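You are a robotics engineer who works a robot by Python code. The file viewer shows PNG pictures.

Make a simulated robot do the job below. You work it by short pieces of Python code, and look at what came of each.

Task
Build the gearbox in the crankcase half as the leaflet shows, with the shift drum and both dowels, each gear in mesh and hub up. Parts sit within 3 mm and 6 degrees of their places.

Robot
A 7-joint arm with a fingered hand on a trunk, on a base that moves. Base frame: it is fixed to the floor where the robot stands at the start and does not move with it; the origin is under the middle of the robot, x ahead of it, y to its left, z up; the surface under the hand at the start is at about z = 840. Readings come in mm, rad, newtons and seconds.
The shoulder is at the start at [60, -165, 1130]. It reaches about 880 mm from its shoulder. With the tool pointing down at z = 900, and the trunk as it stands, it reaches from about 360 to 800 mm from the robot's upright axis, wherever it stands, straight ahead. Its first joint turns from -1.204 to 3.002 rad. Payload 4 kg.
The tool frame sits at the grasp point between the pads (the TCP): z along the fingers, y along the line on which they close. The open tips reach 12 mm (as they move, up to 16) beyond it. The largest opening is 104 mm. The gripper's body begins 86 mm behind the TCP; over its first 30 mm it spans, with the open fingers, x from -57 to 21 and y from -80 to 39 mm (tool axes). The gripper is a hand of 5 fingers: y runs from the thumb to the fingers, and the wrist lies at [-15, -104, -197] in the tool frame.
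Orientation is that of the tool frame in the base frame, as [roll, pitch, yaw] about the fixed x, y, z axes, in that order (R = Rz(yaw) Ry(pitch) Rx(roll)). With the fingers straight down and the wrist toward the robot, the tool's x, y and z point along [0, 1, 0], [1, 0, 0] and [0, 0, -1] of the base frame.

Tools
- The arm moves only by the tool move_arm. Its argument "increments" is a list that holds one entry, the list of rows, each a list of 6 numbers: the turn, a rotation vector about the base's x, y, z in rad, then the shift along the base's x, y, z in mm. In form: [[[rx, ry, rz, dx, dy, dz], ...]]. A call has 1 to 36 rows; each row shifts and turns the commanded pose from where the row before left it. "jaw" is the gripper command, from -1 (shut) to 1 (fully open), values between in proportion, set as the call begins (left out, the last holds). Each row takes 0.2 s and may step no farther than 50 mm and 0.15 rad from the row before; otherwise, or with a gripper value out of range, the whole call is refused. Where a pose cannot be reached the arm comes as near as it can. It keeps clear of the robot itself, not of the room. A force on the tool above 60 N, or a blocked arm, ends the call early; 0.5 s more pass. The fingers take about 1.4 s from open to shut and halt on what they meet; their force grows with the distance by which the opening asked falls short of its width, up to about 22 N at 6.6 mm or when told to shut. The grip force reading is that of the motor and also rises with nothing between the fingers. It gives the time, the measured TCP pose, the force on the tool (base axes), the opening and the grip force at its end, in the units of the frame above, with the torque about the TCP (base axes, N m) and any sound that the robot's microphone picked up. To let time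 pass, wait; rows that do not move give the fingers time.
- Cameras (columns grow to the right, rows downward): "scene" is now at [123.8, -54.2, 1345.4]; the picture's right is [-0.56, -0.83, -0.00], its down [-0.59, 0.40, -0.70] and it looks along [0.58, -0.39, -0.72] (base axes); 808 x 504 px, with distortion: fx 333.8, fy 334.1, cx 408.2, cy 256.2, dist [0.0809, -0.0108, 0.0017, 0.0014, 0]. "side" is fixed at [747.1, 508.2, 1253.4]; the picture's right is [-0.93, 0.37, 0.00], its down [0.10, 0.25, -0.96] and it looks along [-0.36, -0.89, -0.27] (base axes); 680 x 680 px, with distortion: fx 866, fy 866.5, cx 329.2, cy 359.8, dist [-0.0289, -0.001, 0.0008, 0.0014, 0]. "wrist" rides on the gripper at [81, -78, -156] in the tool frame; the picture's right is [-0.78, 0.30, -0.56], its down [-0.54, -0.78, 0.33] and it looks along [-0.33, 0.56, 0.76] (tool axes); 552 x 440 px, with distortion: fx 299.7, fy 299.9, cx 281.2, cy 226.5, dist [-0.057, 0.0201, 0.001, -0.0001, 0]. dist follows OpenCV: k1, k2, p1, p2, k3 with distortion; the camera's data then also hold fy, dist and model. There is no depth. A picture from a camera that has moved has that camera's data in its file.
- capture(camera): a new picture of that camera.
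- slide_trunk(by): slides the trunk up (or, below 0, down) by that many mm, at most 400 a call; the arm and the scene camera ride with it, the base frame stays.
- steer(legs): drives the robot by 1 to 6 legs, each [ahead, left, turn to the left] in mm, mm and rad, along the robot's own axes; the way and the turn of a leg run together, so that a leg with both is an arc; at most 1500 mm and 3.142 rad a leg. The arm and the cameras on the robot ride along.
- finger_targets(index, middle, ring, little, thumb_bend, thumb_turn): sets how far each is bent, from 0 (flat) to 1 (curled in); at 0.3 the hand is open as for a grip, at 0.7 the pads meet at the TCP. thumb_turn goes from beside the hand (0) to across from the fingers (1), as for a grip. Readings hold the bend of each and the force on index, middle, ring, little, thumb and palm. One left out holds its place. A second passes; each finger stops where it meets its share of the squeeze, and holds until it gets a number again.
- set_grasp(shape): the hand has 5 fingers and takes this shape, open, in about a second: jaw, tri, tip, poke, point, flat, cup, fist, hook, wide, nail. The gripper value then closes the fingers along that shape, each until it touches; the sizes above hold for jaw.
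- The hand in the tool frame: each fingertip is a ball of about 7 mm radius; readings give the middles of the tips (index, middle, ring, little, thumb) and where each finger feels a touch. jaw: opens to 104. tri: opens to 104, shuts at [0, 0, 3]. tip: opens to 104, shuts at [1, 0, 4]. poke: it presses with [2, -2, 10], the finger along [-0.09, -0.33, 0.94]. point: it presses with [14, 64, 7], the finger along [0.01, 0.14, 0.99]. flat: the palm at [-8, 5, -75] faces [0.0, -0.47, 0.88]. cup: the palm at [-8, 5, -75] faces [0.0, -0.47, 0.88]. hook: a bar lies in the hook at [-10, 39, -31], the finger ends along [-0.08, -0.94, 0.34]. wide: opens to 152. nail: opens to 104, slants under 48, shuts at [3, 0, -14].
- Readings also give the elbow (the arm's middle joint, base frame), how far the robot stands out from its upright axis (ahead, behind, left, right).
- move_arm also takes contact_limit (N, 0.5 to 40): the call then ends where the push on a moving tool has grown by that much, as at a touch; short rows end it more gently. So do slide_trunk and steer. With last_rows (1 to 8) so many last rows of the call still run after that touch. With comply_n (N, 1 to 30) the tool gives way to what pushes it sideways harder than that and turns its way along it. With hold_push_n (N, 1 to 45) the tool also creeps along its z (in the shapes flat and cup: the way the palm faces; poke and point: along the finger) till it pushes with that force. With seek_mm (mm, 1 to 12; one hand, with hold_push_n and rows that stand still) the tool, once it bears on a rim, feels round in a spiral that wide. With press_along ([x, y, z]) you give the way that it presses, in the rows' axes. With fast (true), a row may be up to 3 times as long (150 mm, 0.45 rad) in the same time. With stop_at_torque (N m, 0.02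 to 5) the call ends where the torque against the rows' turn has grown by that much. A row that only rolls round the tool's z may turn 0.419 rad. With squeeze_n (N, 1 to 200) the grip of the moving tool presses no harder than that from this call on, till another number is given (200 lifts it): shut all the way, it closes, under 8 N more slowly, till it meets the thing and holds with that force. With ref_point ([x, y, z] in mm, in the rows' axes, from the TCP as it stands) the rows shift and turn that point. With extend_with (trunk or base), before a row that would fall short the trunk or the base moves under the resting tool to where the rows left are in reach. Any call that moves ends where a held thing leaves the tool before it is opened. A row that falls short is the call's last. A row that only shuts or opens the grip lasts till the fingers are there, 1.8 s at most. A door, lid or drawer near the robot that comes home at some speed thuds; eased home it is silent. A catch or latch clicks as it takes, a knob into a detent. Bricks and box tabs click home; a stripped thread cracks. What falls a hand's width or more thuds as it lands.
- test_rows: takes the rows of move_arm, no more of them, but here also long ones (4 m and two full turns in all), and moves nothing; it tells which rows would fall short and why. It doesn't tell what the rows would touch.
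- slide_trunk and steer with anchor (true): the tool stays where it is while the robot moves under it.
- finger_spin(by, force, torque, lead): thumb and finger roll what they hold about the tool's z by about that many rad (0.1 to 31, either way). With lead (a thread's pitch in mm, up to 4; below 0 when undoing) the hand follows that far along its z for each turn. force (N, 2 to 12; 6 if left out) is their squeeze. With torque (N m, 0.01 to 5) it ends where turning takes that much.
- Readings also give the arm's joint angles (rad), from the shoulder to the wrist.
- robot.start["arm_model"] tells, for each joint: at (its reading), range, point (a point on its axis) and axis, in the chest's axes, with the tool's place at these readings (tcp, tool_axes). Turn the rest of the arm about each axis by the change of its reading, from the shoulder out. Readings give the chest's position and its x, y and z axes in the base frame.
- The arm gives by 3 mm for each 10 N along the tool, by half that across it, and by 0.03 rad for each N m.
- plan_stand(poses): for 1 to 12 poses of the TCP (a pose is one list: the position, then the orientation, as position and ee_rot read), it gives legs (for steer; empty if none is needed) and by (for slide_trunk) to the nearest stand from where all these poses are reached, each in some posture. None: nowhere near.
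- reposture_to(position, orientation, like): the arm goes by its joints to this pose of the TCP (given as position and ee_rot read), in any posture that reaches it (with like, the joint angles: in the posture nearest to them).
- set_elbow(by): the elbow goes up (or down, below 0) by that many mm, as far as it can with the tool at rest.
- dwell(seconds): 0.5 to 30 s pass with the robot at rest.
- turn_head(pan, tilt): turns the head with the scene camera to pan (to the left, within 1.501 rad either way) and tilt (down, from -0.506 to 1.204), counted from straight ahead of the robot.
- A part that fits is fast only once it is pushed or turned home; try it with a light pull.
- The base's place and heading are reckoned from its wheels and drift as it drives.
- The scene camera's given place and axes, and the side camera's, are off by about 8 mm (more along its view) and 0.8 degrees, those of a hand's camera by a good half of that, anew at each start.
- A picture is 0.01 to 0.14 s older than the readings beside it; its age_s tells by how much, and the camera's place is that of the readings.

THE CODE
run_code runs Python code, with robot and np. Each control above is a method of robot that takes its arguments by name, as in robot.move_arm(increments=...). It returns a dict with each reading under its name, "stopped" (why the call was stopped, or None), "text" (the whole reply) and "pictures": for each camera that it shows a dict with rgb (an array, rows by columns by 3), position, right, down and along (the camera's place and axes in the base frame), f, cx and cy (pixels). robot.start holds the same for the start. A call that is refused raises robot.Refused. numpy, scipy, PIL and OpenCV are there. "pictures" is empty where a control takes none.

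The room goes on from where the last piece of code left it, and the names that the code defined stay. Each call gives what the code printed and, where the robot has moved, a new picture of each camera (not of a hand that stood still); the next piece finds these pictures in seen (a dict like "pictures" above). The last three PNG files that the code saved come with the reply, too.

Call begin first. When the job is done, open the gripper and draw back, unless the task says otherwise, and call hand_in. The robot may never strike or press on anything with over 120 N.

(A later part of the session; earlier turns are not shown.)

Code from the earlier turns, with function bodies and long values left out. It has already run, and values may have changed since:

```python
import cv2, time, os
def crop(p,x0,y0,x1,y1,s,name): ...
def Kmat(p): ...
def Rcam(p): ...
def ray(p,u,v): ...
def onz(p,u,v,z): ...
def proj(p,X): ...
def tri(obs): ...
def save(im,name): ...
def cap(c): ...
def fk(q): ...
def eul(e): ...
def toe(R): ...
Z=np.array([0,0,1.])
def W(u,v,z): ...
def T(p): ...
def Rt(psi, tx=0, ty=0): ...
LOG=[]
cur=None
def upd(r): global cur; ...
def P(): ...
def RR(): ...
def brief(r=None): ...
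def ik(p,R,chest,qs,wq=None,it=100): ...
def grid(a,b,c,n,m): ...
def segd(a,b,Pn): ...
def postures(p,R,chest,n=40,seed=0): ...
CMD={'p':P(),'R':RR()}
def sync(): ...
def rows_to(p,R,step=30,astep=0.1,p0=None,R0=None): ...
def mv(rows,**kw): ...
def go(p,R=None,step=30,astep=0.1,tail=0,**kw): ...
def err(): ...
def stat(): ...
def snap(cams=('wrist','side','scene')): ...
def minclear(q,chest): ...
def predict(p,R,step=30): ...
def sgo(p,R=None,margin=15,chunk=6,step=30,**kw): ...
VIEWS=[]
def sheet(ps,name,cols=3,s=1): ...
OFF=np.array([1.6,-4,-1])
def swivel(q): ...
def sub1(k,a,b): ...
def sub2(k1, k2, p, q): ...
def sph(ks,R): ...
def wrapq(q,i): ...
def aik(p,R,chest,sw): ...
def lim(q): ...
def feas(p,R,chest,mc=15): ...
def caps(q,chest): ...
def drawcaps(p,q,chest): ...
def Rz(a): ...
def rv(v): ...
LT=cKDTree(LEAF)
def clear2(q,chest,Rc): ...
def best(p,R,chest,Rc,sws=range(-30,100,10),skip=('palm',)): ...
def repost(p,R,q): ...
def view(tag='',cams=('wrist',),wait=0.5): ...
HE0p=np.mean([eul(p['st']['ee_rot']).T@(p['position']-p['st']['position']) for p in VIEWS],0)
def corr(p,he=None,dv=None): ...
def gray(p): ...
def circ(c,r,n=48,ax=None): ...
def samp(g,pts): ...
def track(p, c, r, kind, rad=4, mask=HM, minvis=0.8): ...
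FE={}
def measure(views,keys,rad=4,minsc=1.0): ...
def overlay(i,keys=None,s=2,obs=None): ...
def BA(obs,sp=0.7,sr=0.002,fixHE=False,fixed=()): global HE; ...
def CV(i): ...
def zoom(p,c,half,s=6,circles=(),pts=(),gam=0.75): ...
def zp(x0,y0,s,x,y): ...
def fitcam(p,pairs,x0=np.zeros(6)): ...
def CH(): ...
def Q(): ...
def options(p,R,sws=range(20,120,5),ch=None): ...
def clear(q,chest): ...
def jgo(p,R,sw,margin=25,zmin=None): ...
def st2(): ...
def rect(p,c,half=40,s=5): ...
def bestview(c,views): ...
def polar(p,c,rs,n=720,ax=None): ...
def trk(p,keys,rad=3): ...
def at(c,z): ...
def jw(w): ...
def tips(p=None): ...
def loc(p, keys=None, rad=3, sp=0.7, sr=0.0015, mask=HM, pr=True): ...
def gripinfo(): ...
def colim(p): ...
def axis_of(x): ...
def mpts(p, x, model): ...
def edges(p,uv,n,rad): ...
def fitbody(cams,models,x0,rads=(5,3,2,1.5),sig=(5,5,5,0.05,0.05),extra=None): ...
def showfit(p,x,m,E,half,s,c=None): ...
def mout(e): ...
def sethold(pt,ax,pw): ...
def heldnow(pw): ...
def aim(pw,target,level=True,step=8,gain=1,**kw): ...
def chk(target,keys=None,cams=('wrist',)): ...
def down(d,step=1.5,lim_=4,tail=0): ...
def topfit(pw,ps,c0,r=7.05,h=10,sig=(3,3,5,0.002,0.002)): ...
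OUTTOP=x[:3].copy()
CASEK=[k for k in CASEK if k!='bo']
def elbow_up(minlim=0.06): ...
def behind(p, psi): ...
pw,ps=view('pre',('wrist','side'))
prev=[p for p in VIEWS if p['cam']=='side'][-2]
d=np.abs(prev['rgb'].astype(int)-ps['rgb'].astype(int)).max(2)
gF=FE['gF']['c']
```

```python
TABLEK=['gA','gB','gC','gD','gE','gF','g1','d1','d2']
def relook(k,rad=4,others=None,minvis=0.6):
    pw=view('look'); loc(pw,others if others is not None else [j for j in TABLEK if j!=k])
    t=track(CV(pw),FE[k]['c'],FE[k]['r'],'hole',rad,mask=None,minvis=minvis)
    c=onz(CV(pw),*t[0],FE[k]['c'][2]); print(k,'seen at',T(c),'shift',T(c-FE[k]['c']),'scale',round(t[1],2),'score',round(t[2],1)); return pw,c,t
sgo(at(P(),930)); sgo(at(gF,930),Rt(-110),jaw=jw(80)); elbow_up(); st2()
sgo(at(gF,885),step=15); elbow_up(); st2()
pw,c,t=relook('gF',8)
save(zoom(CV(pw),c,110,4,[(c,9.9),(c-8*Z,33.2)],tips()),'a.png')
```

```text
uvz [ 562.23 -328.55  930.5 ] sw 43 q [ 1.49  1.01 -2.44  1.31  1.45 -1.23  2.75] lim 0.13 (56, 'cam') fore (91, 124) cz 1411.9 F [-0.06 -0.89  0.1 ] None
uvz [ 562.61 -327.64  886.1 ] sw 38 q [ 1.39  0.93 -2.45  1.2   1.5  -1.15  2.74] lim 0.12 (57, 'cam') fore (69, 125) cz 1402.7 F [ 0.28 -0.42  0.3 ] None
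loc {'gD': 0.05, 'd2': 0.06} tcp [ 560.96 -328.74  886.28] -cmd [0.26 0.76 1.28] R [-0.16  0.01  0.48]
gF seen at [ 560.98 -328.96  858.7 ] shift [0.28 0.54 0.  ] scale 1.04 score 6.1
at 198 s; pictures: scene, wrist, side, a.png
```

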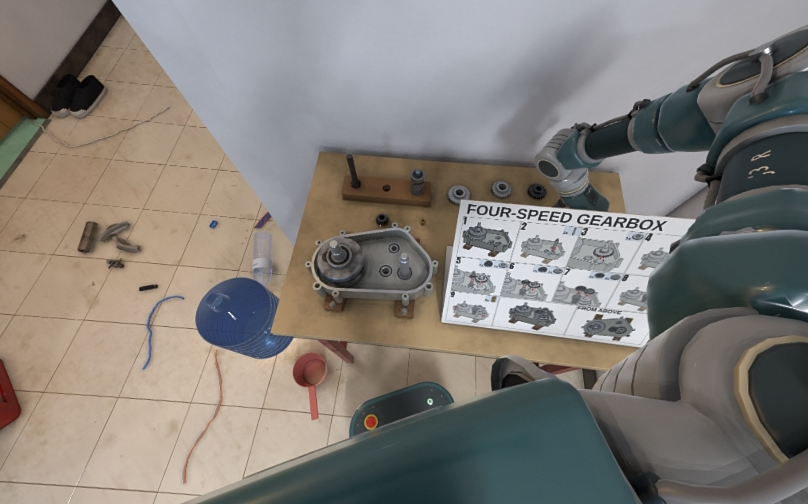

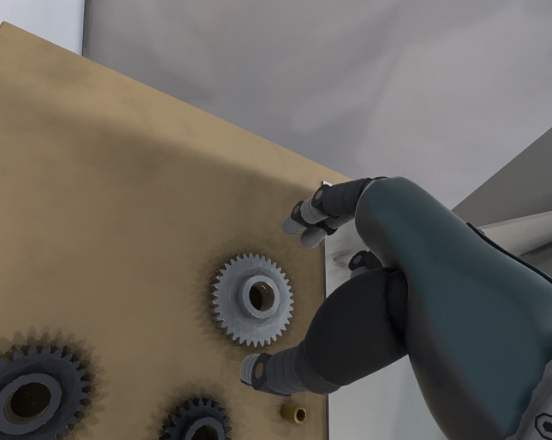

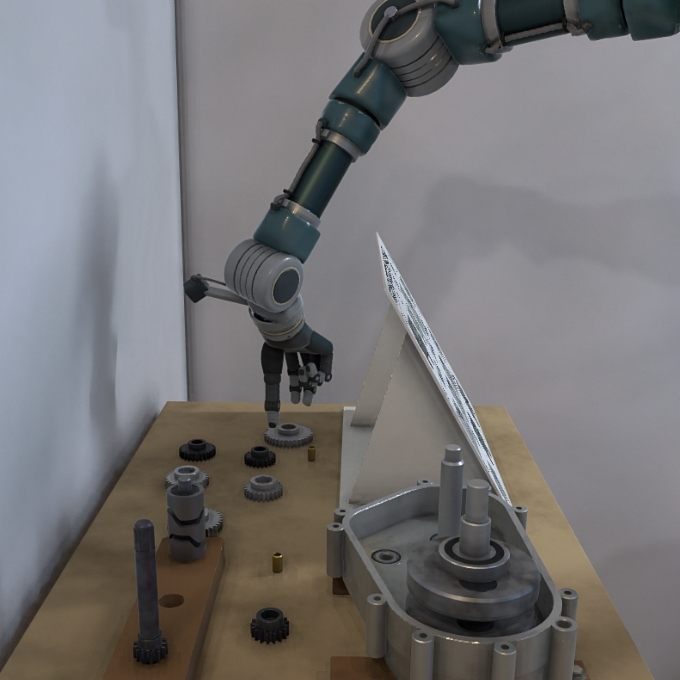

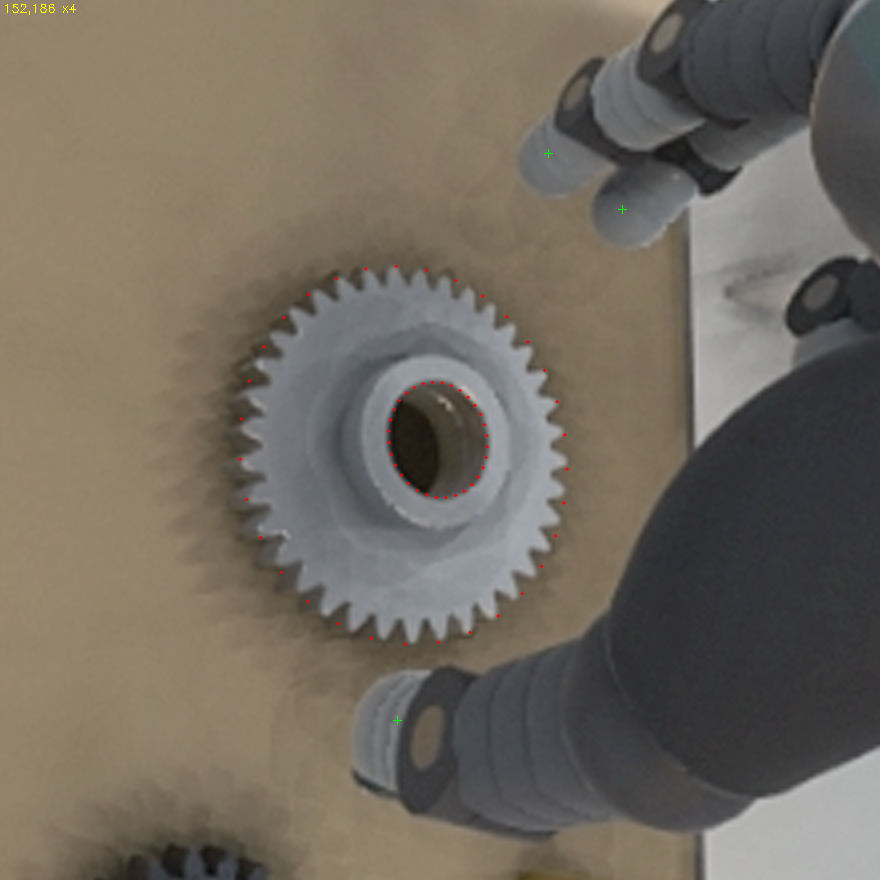

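```python
FE['gF']['c']=c
go(CMD['p']+at(c-pw['tcp'],0)+(860-pw['tcp'][2])*Z,step=8); st2()
r=down(12,step=1,lim_=2.5); gripinfo(); st2()
pw,c,t=relook('gF',4); print('tcp-gear in tool',pw['Rtool'].T@(c-pw['tcp']))
```

```text
uvz [ 562.17 -329.98  859.4 ] sw 40 q [ 1.26  0.91 -2.34  1.11  1.47 -1.14  2.72] lim 0.23 (49, 'palm') fore (54, 124) cz 1400.8 F [-0.34  0.29 -0.4 ] None
STOPPED: stopped in row 10: the force on the tool changed by as much as was asked; the commanded pose now lies on the row's line, as far along as the tool got
down: z 852.2 moved 6.5 F [-0.54  0.29  0.7 ] Tq [-0.04  0.01  0.01] 
w 79.8 gf 0.1 ff [0.1, 0.6, 0.1, 0.1, 0.1, 0.0] tips [[8.9, 47.4, 4.6], [-8.9, 46.8, 4.5], [0.6, -47.9, 3.3]] touch [None, [-13.0, 47.9, 11.9], None, None, None] F [-0.54  0.29  0.7 ]
uvz [ 561.5 -329.4  852.2] sw 46 q [ 1.15  0.92 -2.17  1.07  1.39 -1.19  2.7 ] lim 0.3 (46, 'fore') fore (46, 124) cz 1405.0 F [1.5 0.3 1.2] None
loc {'d2': 0.01} tcp [ 560.66 -329.55  852.29] -cmd [-0.06  0.16  0.19] R [ 0.07 -0.13 -0.06]
gF seen at [ 560.72 -329.06  858.7 ] shift [-0.26 -0.1   0.  ] scale 1.02 score 5.0
tcp-gear in tool [-0.11 -0.46 -6.41]
at 202 s; pictures: scene, wrist, side
```

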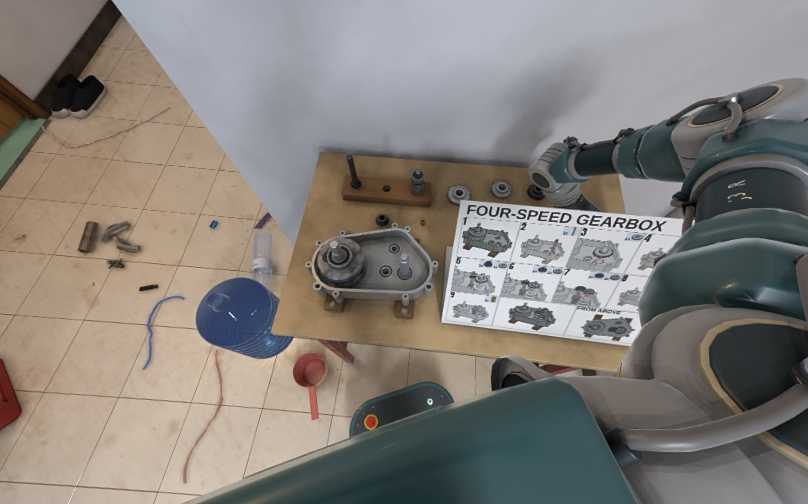

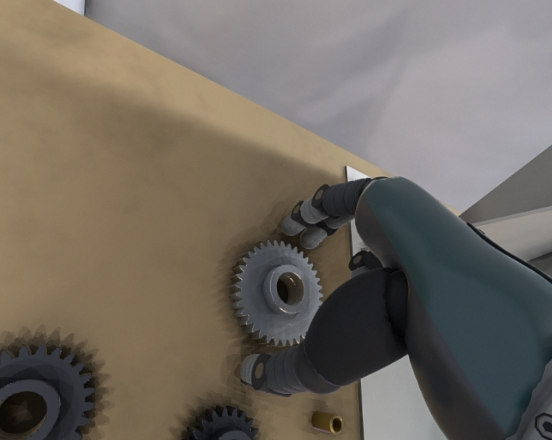

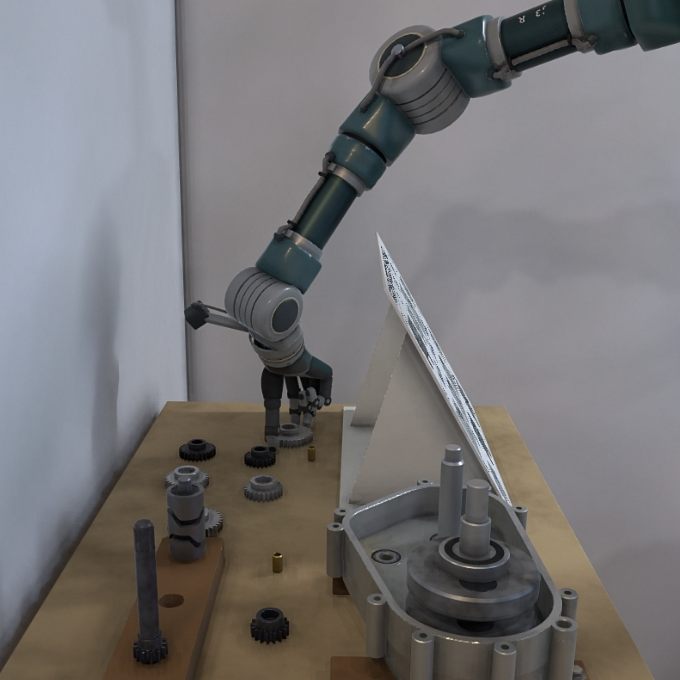

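```python
go(CMD['p']+0.4*Z)
r=mv([[0.]*6],jaw=-1,squeeze_n=14); r=mv([[0.]*6]*3); gripinfo(); st2()
go(CMD['p']+20*Z,step=4,tail=3); gripinfo(); st2()
pw,ps=view('held',('wrist','side')); loc(pw,['gD','gE','d2'])
c=pw['tcp']+6*Z
sheet([zoom(CV(pw),c,80,5,[(c,9.9),(c-8*Z,33.2)]),zoom(CV(ps),c,50,8,[(c,9.9),(c-8*Z,33.2)])],'a.png',cols=2)
```

```text
w 57.4 gf 13.9 ff [6.9, 7.5, 0.0, 0.0, 14.4, 0.0] tips [[10.2, 35.9, 3.7], [-9.5, 36.9, 3.0], [1.4, -37.3, 4.2]] touch [[7.6, 33.3, 4.6], [-6.8, 32.6, 3.7], None, None, [-0.1, -32.2, 3.7]] F [ 0.59 -0.07  0.04]
uvz [ 561.92 -329.11  852.  ] sw 47 q [ 1.14  0.93 -2.13  1.07  1.36 -1.2   2.69] lim 0.31 (45, 'fore') fore (45, 123) cz 1403.5 F [ 0.34 -0.29 -1.  ] None
w 57.6 gf 14.2 ff [6.7, 7.6, 0.1, 0.1, 14.2, 0.0] tips [[10.2, 35.9, 3.7], [-9.5, 36.9, 3.0], [1.4, -37.3, 4.2]] touch [[7.2, 32.7, 4.7], [-6.7, 32.4, 3.5], None, None, [0.2, -31.8, 2.7]] F [ 0.22 -0.05 -1.88]
uvz [ 562.18 -329.22  871.5 ] sw 49 q [ 1.19  0.98 -2.13  1.15  1.34 -1.24  2.71] lim 0.29 (54, 'palm') fore (55, 123) cz 1403.5 F [-1.06  0.21 -2.9 ] None
loc {'gD': 0.05, 'd2': 0.06} tcp [ 562.93 -329.08  872.71] -cmd [2.21 0.63 0.21] R [ 0.16 -0.1   0.61]
at 208 s; pictures: scene, wrist, side, a.png
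```

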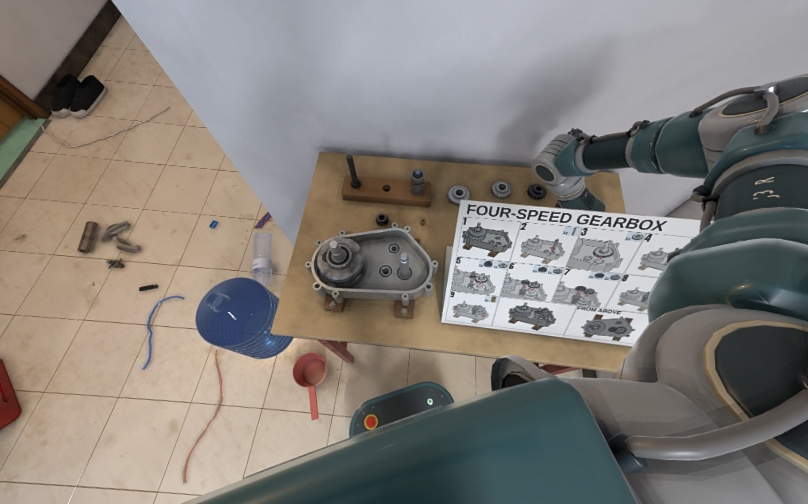

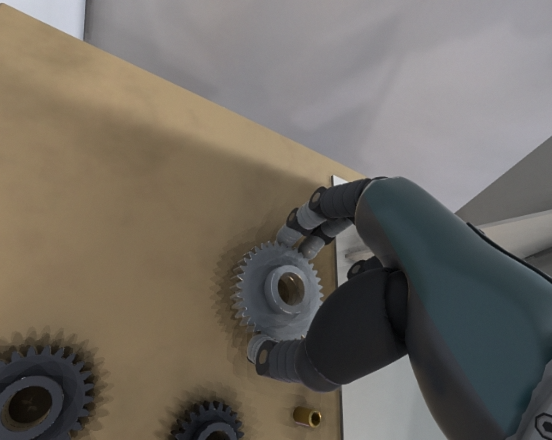

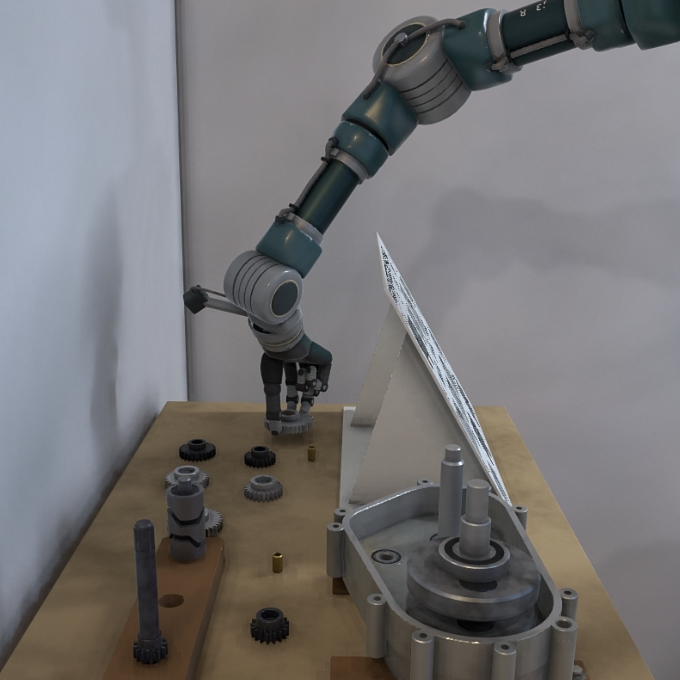

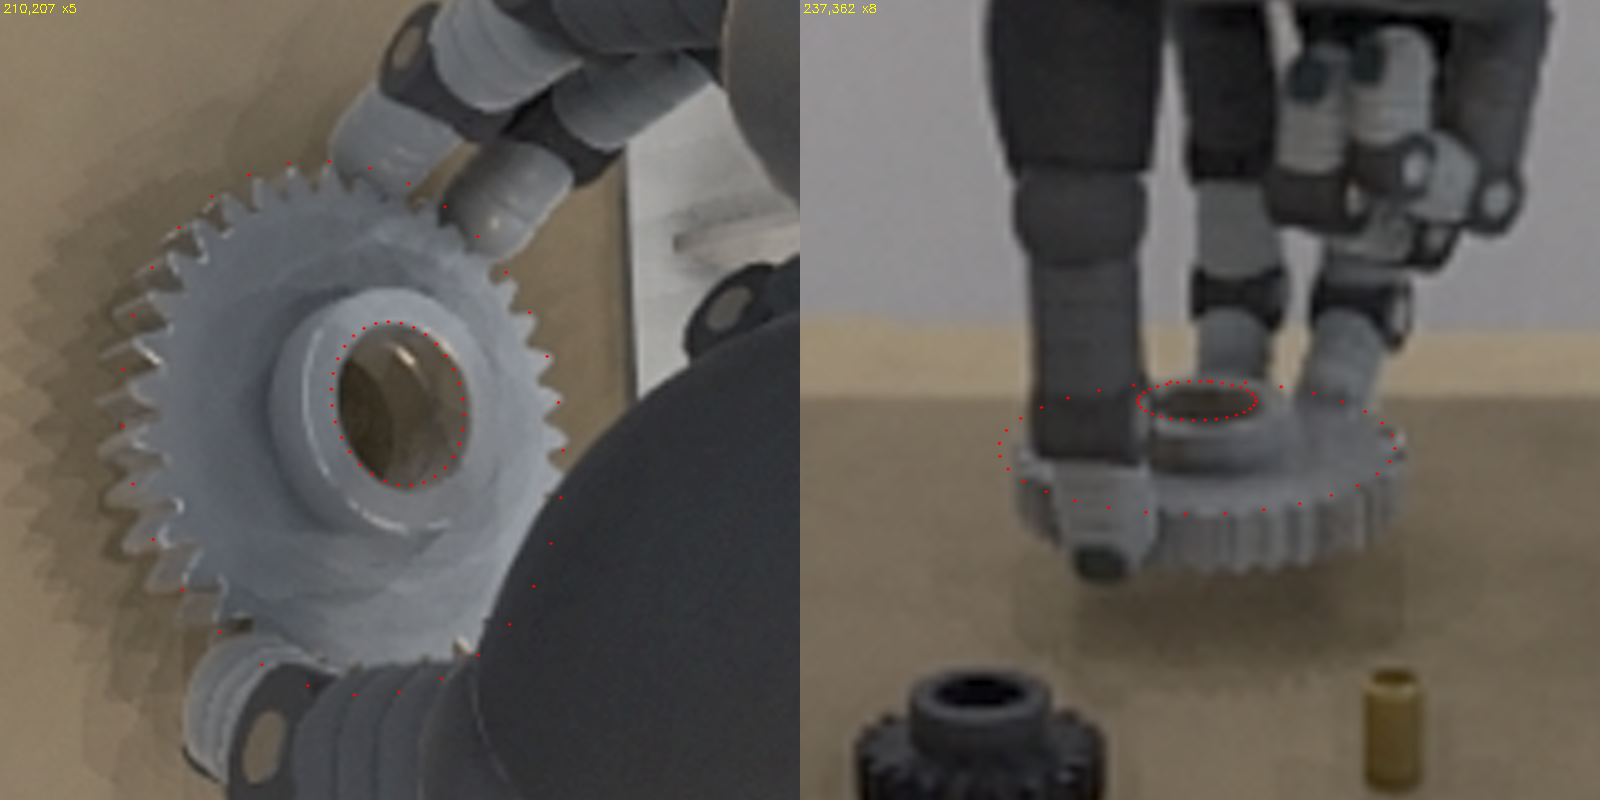

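```python
def front(p,psi):
    # from behind the leaflet (or the rack) to a hover over the case
    if T(P())[1]<-20:
        u,v,z=T(P())
        if sgo(at(CMD['p'],960),step=20) is None: return
        if sgo(W(max(u,590),v,1030),step=20) is None: return
        if sgo(W(610,max(v,-120),1080),Rt(-60),step=25) is None: return
        if sgo(W(590,70,1080),Rt(-20),step=25) is None: return
    elif sgo(at(CMD['p'],max(1060,p[2])),step=20) is None: return
    if sgo(W(480,90,max(1060,p[2])),Rt(psi),step=25) is None: return
    if sgo(at(p,max(1050,p[2])),Rt(psi),step=20) is None: return
    if sgo(p,step=15) is None: return
    st2(); gripinfo(); return True
front(at(OUTTOP,1015),0)
pw,ps=view('held',('wrist','side')); loc(pw,CASEK)
c=pw['tcp']+6*Z
sheet([zoom(CV(pw),c,80,5,[(c,9.9),(c-8*Z,33.2)]),zoom(CV(ps),c-10*Z,66,6,[(c,9.9),(c-8*Z,33.2)])],'a.png',cols=2)
```

```text
STOPPED: stopped in row 1: the held thing left the tool; the commanded pose is now the measured one
uvz [ 393.93   55.8  1015.1 ] sw 75 q [ 1.46  0.65 -2.18  2.33  0.5  -1.59  2.33] lim 0.19 (36, 'palm') fore (151, 256) cz 1392.4 F [ 0.24  0.21 -0.2 ] None
w 0.0 gf 14.2 ff [0.1, 0.0, 0.0, 0.1, 0.1, 0.0] tips [[7.7, 2.3, 2.7], [-8.0, 2.1, 4.4], [0.9, -4.0, 2.2]] touch None F [ 0.24  0.21 -0.2 ]
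loc {'bd': 0.1, 'bi': 0.03, 'crank': 0.05, 's2': 0.09, 's4': 0.05, 's5': 0.19, 's6': 0.09, 's7': 0.08, 'B2': 0.16, 'g1': 0.07, 'd1': 0.03} tcp [ 394.06   54.45 1014.86] -cmd [ 0.56  0.01 -0.14] R [ 0.29  0.06 -0.01]
at 221 s; pictures: scene, wrist, side, a.png
```

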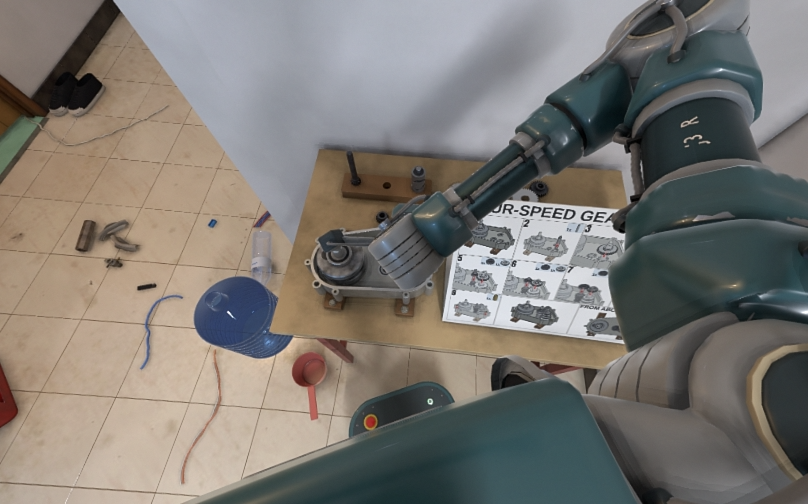

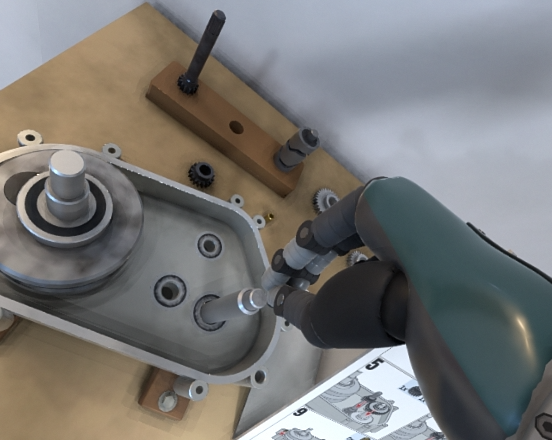

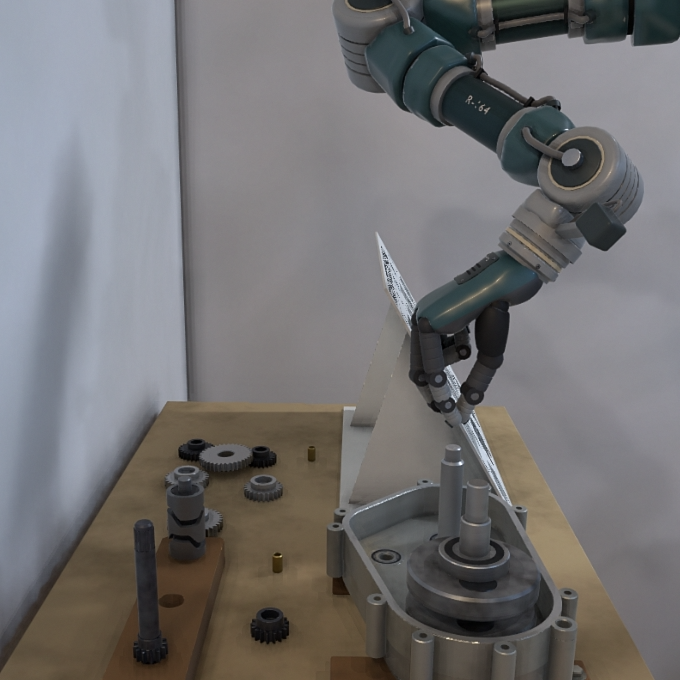

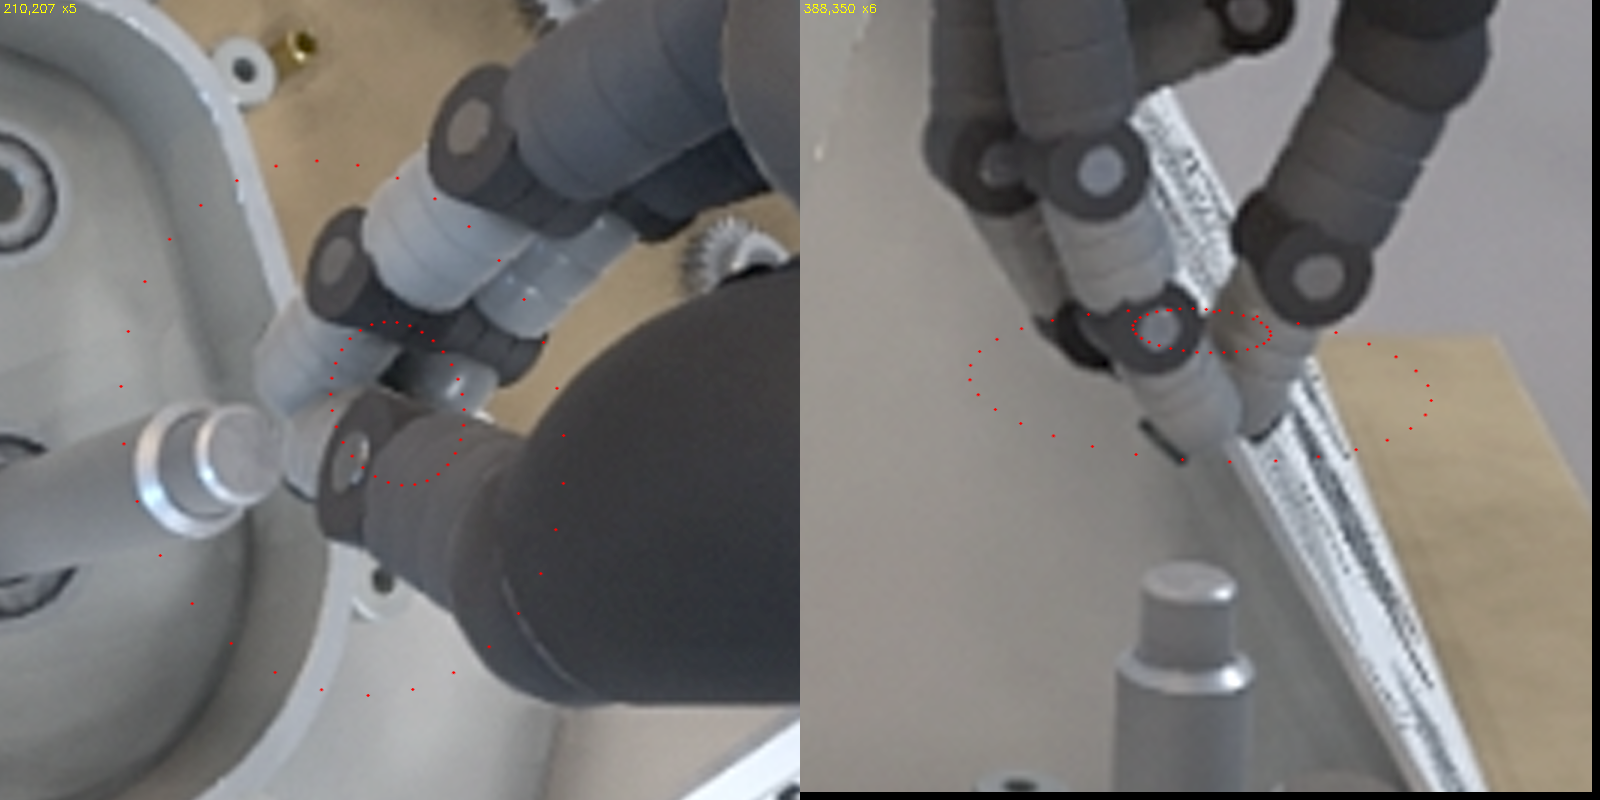

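```python
for s in LOG:
    if 207<s['time']<215:
        print(s['time'],T(s['position']).round(),T(s['ft_force']),s['grip_width'],s['finger forces'],[s['fingertips'][i] for i in (0,1,4)],s.get('touch'),s['stopped'],{k:s[k] for k in s if k not in robot.start and k not in('mean force','touch') and 'joints' not in k})
save(zoom(CV(ps),(250,465),(90,50),9,[(FE[k]['c'],FE[k]['r']) for k in ['gB','gC','gD','gE','d2']]),'a.png')
```

```text
207.5 [ 562. -329.  872.] [-0.9  0.6 -2.4] 57.6 [7.0, 7.8, 0.0, 0.0, 14.4, 0.0] [[8.7, 35.8, 3.2], [-9.5, 36.9, 3.0], [-0.4, -36.9, 3.1]] [[7.0, 32.4, 4.4], [-6.9, 32.6, 3.7], None, None, [0.1, -32.2, 3.0]] None {}
209.0 [ 560. -330.  959.] [-0.45  0.03 -2.7 ] 57.3 [7.1, 8.1, 0.0, 0.1, 14.8, 0.0] [[8.7, 35.8, 3.2], [-9.5, 36.9, 3.0], [-0.4, -36.9, 3.1]] [[7.1, 33.1, 4.7], [-6.9, 32.4, 4.1], None, None, [-1.4, -32.0, 3.4]] None {}
210.3 [ 591. -328. 1030.] [ 0.91 -0.38  1.1 ] 41.1 [0.0, 0.1, 0.0, 0.0, 0.0, 0.1] [[7.8, 26.2, 2.7], [-8.3, 27.9, 3.5], [1.6, -20.4, 1.5]] None None {}
211.5 [ 591. -329. 1030.] [0.05 0.67 0.7 ] 12.0 [0.0, 0.0, 0.1, 0.1, 0.0, 0.0] [[8.9, 13.3, 4.1], [-9.0, 11.7, 4.2], [0.5, -12.5, 2.8]] None stopped in row 1: the held thing left the tool; the commanded pose is now the measured one {'stopped in row 1': 'the held thing left the tool; the commanded pose is now the measured one'}
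213.5 [ 589. -188. 1049.] [-0.1 -0.8  0.6] 0.0 [0.1, 0.0, 0.1, 0.0, 0.1, 0.0] [[7.7, 2.3, 2.7], [-8.0, 2.1, 4.4], [0.9, -4.0, 2.2]] None None {}
at 221 s; pictures: a.png
```

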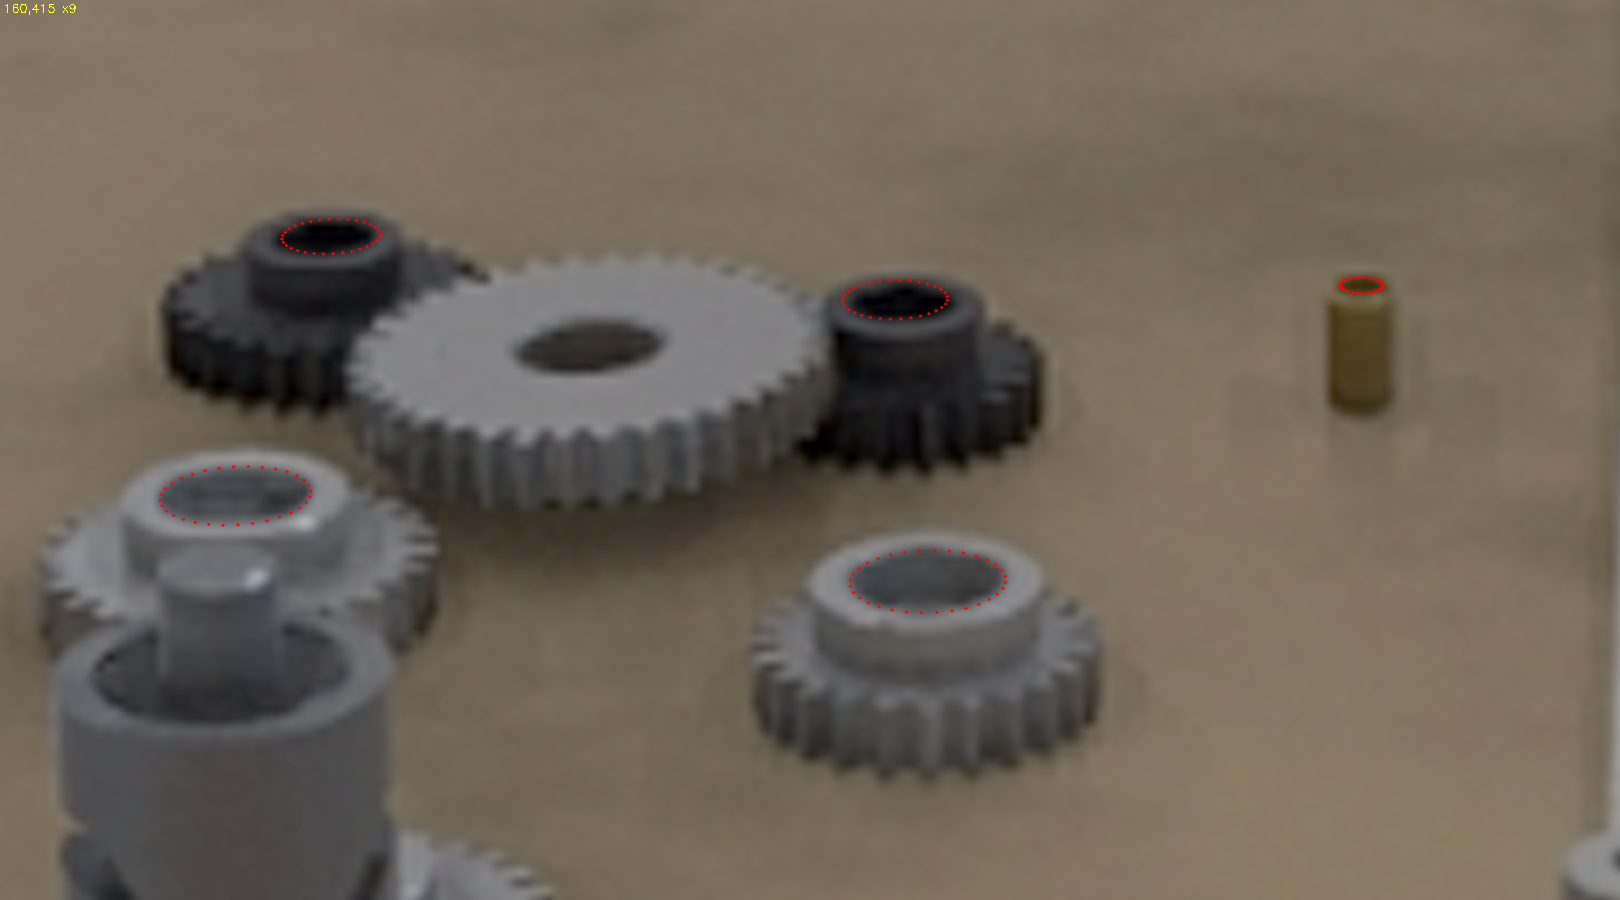

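```python
def seg(a,b,r,n=3): return [(*(np.array(a)+(np.array(b)-np.array(a))*t),r) for t in np.linspace(0,1,n)]
def handsph(shape,w):
    h=w/2+7; S=[]
    def finger(x,xm): return seg((x,h+5,-4),(x,h+10,-12),8.5,2)+seg((x,h+12,-20),((x+xm)/2,h*0.6+34,-35),9.5,2)+seg(((x+xm)/2,h*0.5+34,-50),(xm,45,-78),11,3)
    S+=finger(0 if shape!='tri' else 8.8,11)
    S+=finger(-8.8,-8) if shape=='tri' else seg((-9,32,-42),(-9,6,-39),9)+seg((-9,36,-55),(-8,45,-80),10,2)
    S+=seg((0,-h-4,-6),(0,-h-7,-15),9.5,2)+seg((0,-h*0.8-15,-28),(0,-h*0.5-28,-48),11,3)+seg((-2,-h*0.3-30,-62),(-4,-35,-88),17,3)
    S+=seg((-27,28,-46),(-25,2,-47),9)+seg((-45,22,-56),(-38,0,-55),9)+seg((-46,26,-65),(-46,34,-85),11,2)
    for x in (5,-17,-40): S+=seg((x,38,-88),(x*0.6-6,-35,-122),18,4)
    S+=seg((-15,-50,-130),(-15,-85,-172),36,3)+seg((84,-82,-162),(78,-86,-170),22,2)+seg((60,-84,-165),(25,-82,-165),12,3)
    return np.array(S)
OBS={'crank':((394.5,191),53,946),'crankb':((394.5,191),27,956),'cranks':((394.5,191),13,1007),'out':((393.7,54.2),10,983),'in':((635,206),8,980),'inp':((635,206),14,890),'drum':((634,46),17,946)}
GR={'gF':33.2,'gA':29.7,'gB':26.7,'gC':22.7,'gD':23.6,'gE':19.6,'g1':16.6,'d1':5,'d2':5}
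ONT=set(GR)
CASEP=np.array([T(FE[k]['c'])[:2] for k in ['s2','B2','s3','s4','s5','s6','s7','s8','B1','s1']])
_w=np.vstack([np.linspace(CASEP[i],CASEP[(i+1)%10],12) for i in range(10)]); _cc=CASEP.mean(0)
_wi=_w+(_cc-_w)/np.linalg.norm(_cc-_w,axis=1)[:,None]*4
def obsd(X,skip=()):
    # X: points in table frame -> dict of distances
    D={'table':X[:,2]-840.4,'wall':755-X[:,0],'leaf':LT.query(X)[0]}
    def cyl(c,r,zt):
        a=np.linalg.norm(X[:,:2]-np.array(c),axis=1)-r; b=X[:,2]-zt; return np.where((a>0)&(b>0),np.hypot(a,b),np.maximum(a,b))
    for k,(c,r,zt) in OBS.items(): D[k]=cyl(c,r,zt)
    for k in ONT: D[k]=cyl(T(FE[k]['c'])[:2],GR[k],859)
    a=np.linalg.norm(X[:,None,:2]-_wi[None],axis=2).min(1)-8; b=X[:,2]-920.5; D['case']=np.where((a>0)&(b>0),np.hypot(a,b),np.maximum(a,b))
    d=np.stack([np.abs(X[:,0]-634)-25,np.abs(X[:,1]-126)-112,X[:,2]-868.5],1); D['rack']=np.linalg.norm(np.maximum(d,0),axis=1)+np.minimum(d.max(1),0)
    return {k:v for k,v in D.items() if k not in skip}
def handclear(p,R,shape='tri',w=60,skip=(),n=2):
    S=handsph(shape,w); X=T(p+S[:,:3]@R.T); D=obsd(X,skip)
    return sorted((round(float((v-S[:,3]).min())),k,int((v-S[:,3]).argmin())) for k,v in D.items())[:n]
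def armclear(q,ch):
    o=[]
    for nm,a,b,r in caps(q,ch)[:3]:
        X=np.linspace(T(a),T(b),max(2,int(np.linalg.norm(a-b)/15)))
        o+=[(round(float(v.min()-r)),k,nm) for k,v in obsd(X).items()]
    return min(o)
def bestpost(p,R,czs=(1200,1270,1340,1400),wb=None):
    b=None
    for cz in czs:
        ch=np.array([4,-4,cz])
        for sw in range(30,111,20):
            for q in aik(p,R,ch,sw):
                if q[1]<1.57 and lim(q)>0.1 and q[3]>0.6 and (wb is None or (q[5]<0)==(wb=='n')):
                    c=armclear(q,ch); s=min(c[0],200*lim(q))
                    if b is None or s>b[0]: b=(round(s),c,cz,sw,q)
    return b
FE['gF']['c']=onz(CV(ps),*zp(160,415,9,590,346),858.7); print(T(FE['gF']['c']))
t0=time.time()
for u,v in [(690,285),(640,290),(560,270),(560,210),(700,130),(600,-400),(640,-400),(680,-400),(600,-340),(700,-20),(560,-70)]:
    for nm,z,ty in [('camdown',856,55),('littledown',873,-55)]:
        out=[]
        for psi in range(-180,180,15):
            R=Rt(psi,0,-ty); p=W(u,v,z)
            hc=handclear(p,R,'tip',76,skip=('gF',))
            hc=[h for h in hc if not(h[1]=='table' and h[0]>=5)]
            if hc[0][0]<10: continue
            b=bestpost(p,R)
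            if b and b[0]>15: out.append((psi,hc[0][0],b[0],b[2],'n' if b[4][5]<0 else 'p'))
        print(u,v,nm,out)
print(time.time()-t0, T(Rt(0,0,-55)@HE0p))
```

```text
[ 632.65 -228.34  858.7 ]
690 285 camdown []
690 285 littledown []
640 290 camdown [(45, 13, 22, 1270, 'n')]
640 290 littledown []
560 270 camdown [(30, 49, 22, 1200, 'p')]
560 270 littledown []
560 210 camdown []
560 210 littledown []
700 130 camdown []
700 130 littledown []
600 -400 camdown []
600 -400 littledown []
640 -400 camdown []
640 -400 littledown [(-150, 42, 20, 1340, 'n')]
680 -400 camdown []
680 -400 littledown [(-135, 34, 23, 1340, 'n')]
600 -340 camdown []
600 -340 littledown []
700 -20 camdown []
700 -20 littledown []
560 -70 camdown []
560 -70 littledown [(-150, 14, 19, 1340, 'n')]
5.089089393615723 [-78.3  175.28  23.23]
at 221 s; pictures: none, as the robot has not moved
```

```python
def bestpost(p,R,czs=(1160,1240,1320,1400),wb=None,base=(0,0,0),sws=range(30,111,20)):
    b=None; Rc=Rz(np.radians(base[2]))
    for cz in czs:
        ch=np.array([4,-4,cz])+W(base[0],base[1],0)
        for sw in sws:
            for q in aik(Rc.T@(p-ch),Rc.T@R,np.zeros(3),sw):
                if q[1]<1.57 and lim(q)>0.1 and q[3]>0.6 and (wb is None or (q[5]<0)==(wb=='n')):
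                    _,_,pts,axs=fk(q); pts=ch+(pts+OFF)@Rc.T; a6=Rc@axs[5]
                    X=T(np.vstack([np.linspace(pts[1],pts[3],12),np.linspace(pts[3],pts[5],18),pts[5]+20*a6,pts[5]-20*a6])); rr=np.r_[[55]*12,[40]*18,46,46]
                    c=min((round(float((v-rr).min())),k) for k,v in obsd(X).items()); s=min(c[0],200*lim(q))
                    if b is None or s>b[0]: b=(round(s),c,cz,sw,q)
    return b
def maxroll(u,v,z,sign,base=(0,0,0),skip=('gF',),tys=(70,60,50,40,30),mc=12):
    for ty in tys:
        out=[]
        for psi in range(-180,180,15):
            R=Rt(psi,0,-sign*ty); p=W(u,v,z)
            hc=[h for h in handclear(p,R,'tip',76,skip=skip,n=3) if not(h[1] in('table','rack') and h[0]>=3)]
            if hc[0][0]<mc: continue
            b=bestpost(p,R,base=base)
            if b and b[0]>=20: out.append((psi,hc[0][0],b[0],b[2],'n' if b[4][5]<0 else 'p'))
        if out: return ty,out
t0=time.time()
for u,v,dz in [(640,290,0),(560,290,0),(560,250,0),(560,200,0),(690,130,0),(634,126,28),(600,-400,0),(650,-400,0),(690,-400,0),(620,-330,0),(700,-10,0),(570,-60,0)]:
    print(u,v,'cam',maxroll(u,v,855+dz,1),'\n      little',maxroll(u,v,872+dz,-1))
print(time.time()-t0)
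```

```text
640 290 cam (50, [(30, 51, 25, 1160, 'p'), (45, 39, 31, 1240, 'n')]) 
      little None
560 290 cam (50, [(30, 60, 26, 1240, 'n'), (45, 39, 24, 1240, 'n'), (150, 18, 25, 1320, 'p')]) 
      little (30, [(-90, 18, 23, 1160, 'p'), (-75, 19, 43, 1160, 'p'), (-60, 26, 50, 1160, 'p'), (-45, 28, 29, 1400, 'n')])
560 250 cam (50, [(15, 43, 27, 1160, 'p'), (30, 31, 26, 1240, 'n')]) 
      little (30, [(-60, 13, 29, 1400, 'p')])
560 200 cam None 
      little None
690 130 cam None 
      little None
634 126 cam None 
      little None
600 -400 cam (40, [(-60, 28, 33, 1320, 'n'), (-45, 48, 38, 1400, 'n'), (-30, 47, 25, 1400, 'n')]) 
      little (50, [(-165, 48, 21, 1320, 'p')])
650 -400 cam (40, [(-45, 17, 35, 1320, 'n'), (-30, 24, 39, 1400, 'n'), (-15, 30, 29, 1400, 'n')]) 
      little (40, [(-150, 32, 26, 1320, 'p'), (-135, 53, 40, 1400, 'p'), (-120, 55, 31, 1400, 'n')])
690 -400 cam None 
      little (40, [(-135, 13, 30, 1320, 'p'), (-120, 34, 39, 1400, 'p'), (-105, 47, 28, 1400, 'p')])
620 -330 cam (50, [(-30, 13, 22, 1400, 'p')]) 
      little (40, [(-150, 13, 42, 1320, 'n')])
700 -10 cam None 
      little None
570 -60 cam (30, [(-60, 12, 45, 1320, 'n'), (135, 14, 33, 1400, 'p')]) 
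      little (50, [(-150, 16, 25, 1320, 'n')])
13.99672532081604
at 221 s; pictures: none, as the robot has not moved
```

```python
class Halt(Exception): pass
def sgo(p,R=None,margin=12,chunk=6,step=30,astep=0.1,**kw):
    R=CMD['R'] if R is None else R
    while True:
        w,e,q=predict(p,R)
        if w[0]<margin or e>1: raise Halt(f'NOT GOING: predicted {w} ik err {e:.1f} {q}')
        rows=rows_to(p,R,step,astep); n=len(rows) if w[0]>45 else chunk
        r=mv(rows[:min(n,36)],**kw)
        if r['stopped']: raise Halt(r['stopped'])
        if len(rows)<=min(n,36): return r
# wall: vertical corner line from the side camera and a wrist view
def plane(p,a,b):
    o,d1=ray(p,*a); _,d2=ray(p,*b); n=np.cross(d1,d2); n=n/np.linalg.norm(n); return n,n@o
n1,c1=plane(CV(ps),(177,5),(188,395)); n2,c2=plane(CV(16),(394,1),(250,155))
print('corner',T(np.linalg.solve(np.array([n1,n2,Z]),[c1,c2,1000])))
print('table corner',T(onz(CV(16),235,145,840.4)),T(onz(CV(ps),167,402,840.4)),T(onz(CV(ps),506,406,840.4)))
mv([[0.]*6],jaw=jw(78))
behind(W(615,-235,945),-90)
pw=view('look'); loc(pw,['gB','gC','gA','d2'])
save(zoom(CV(pw),FE['gF']['c'],130,4,[(FE[k]['c'],FE[k]['r']) for k in ['gF','gB','gC','gD','gE','d2']]+[(FE['gF']['c'],33.2)]),'a.png')
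```

```text
corner [ 713.91 -440.43 1000.  ]
table corner [ 752.56 -480.91  840.4 ] [ 753.79 -477.86  840.4 ] [ 238.76 -479.52  840.4 ]
uvz [ 616.   -233.11 1020.  ] sw 53 q [ 1.7   0.93 -2.41  1.48  1.33 -1.39  2.6 ] lim 0.16 (27, 'cam') fore (153, 108) cz 1412.4 F [-0.58  0.09  0.6 ] None
uvz [ 616.28 -233.    949.4 ] sw 45 q [ 1.6   0.84 -2.47  1.36  1.37 -1.25  2.63] lim 0.09 (24, 'cam') fore (116, 105) cz 1396.3 F [-0.37 -0.15 -0.7 ] None
uvz [ 615.97 -233.56  944.9 ] sw 47 q [ 1.57  0.84 -2.44  1.35  1.35 -1.26  2.63] lim 0.13 (25, 'cam') fore (112, 106) cz 1396.4 F [-0.25  0.33  0.8 ] None
loc {'gB': 0.02} tcp [ 615.45 -233.53  944.79] -cmd [ 0.45  1.47 -0.21] R [-0.12 -0.01 -0.12]
at 233 s; pictures: scene, wrist, side, a.png
```

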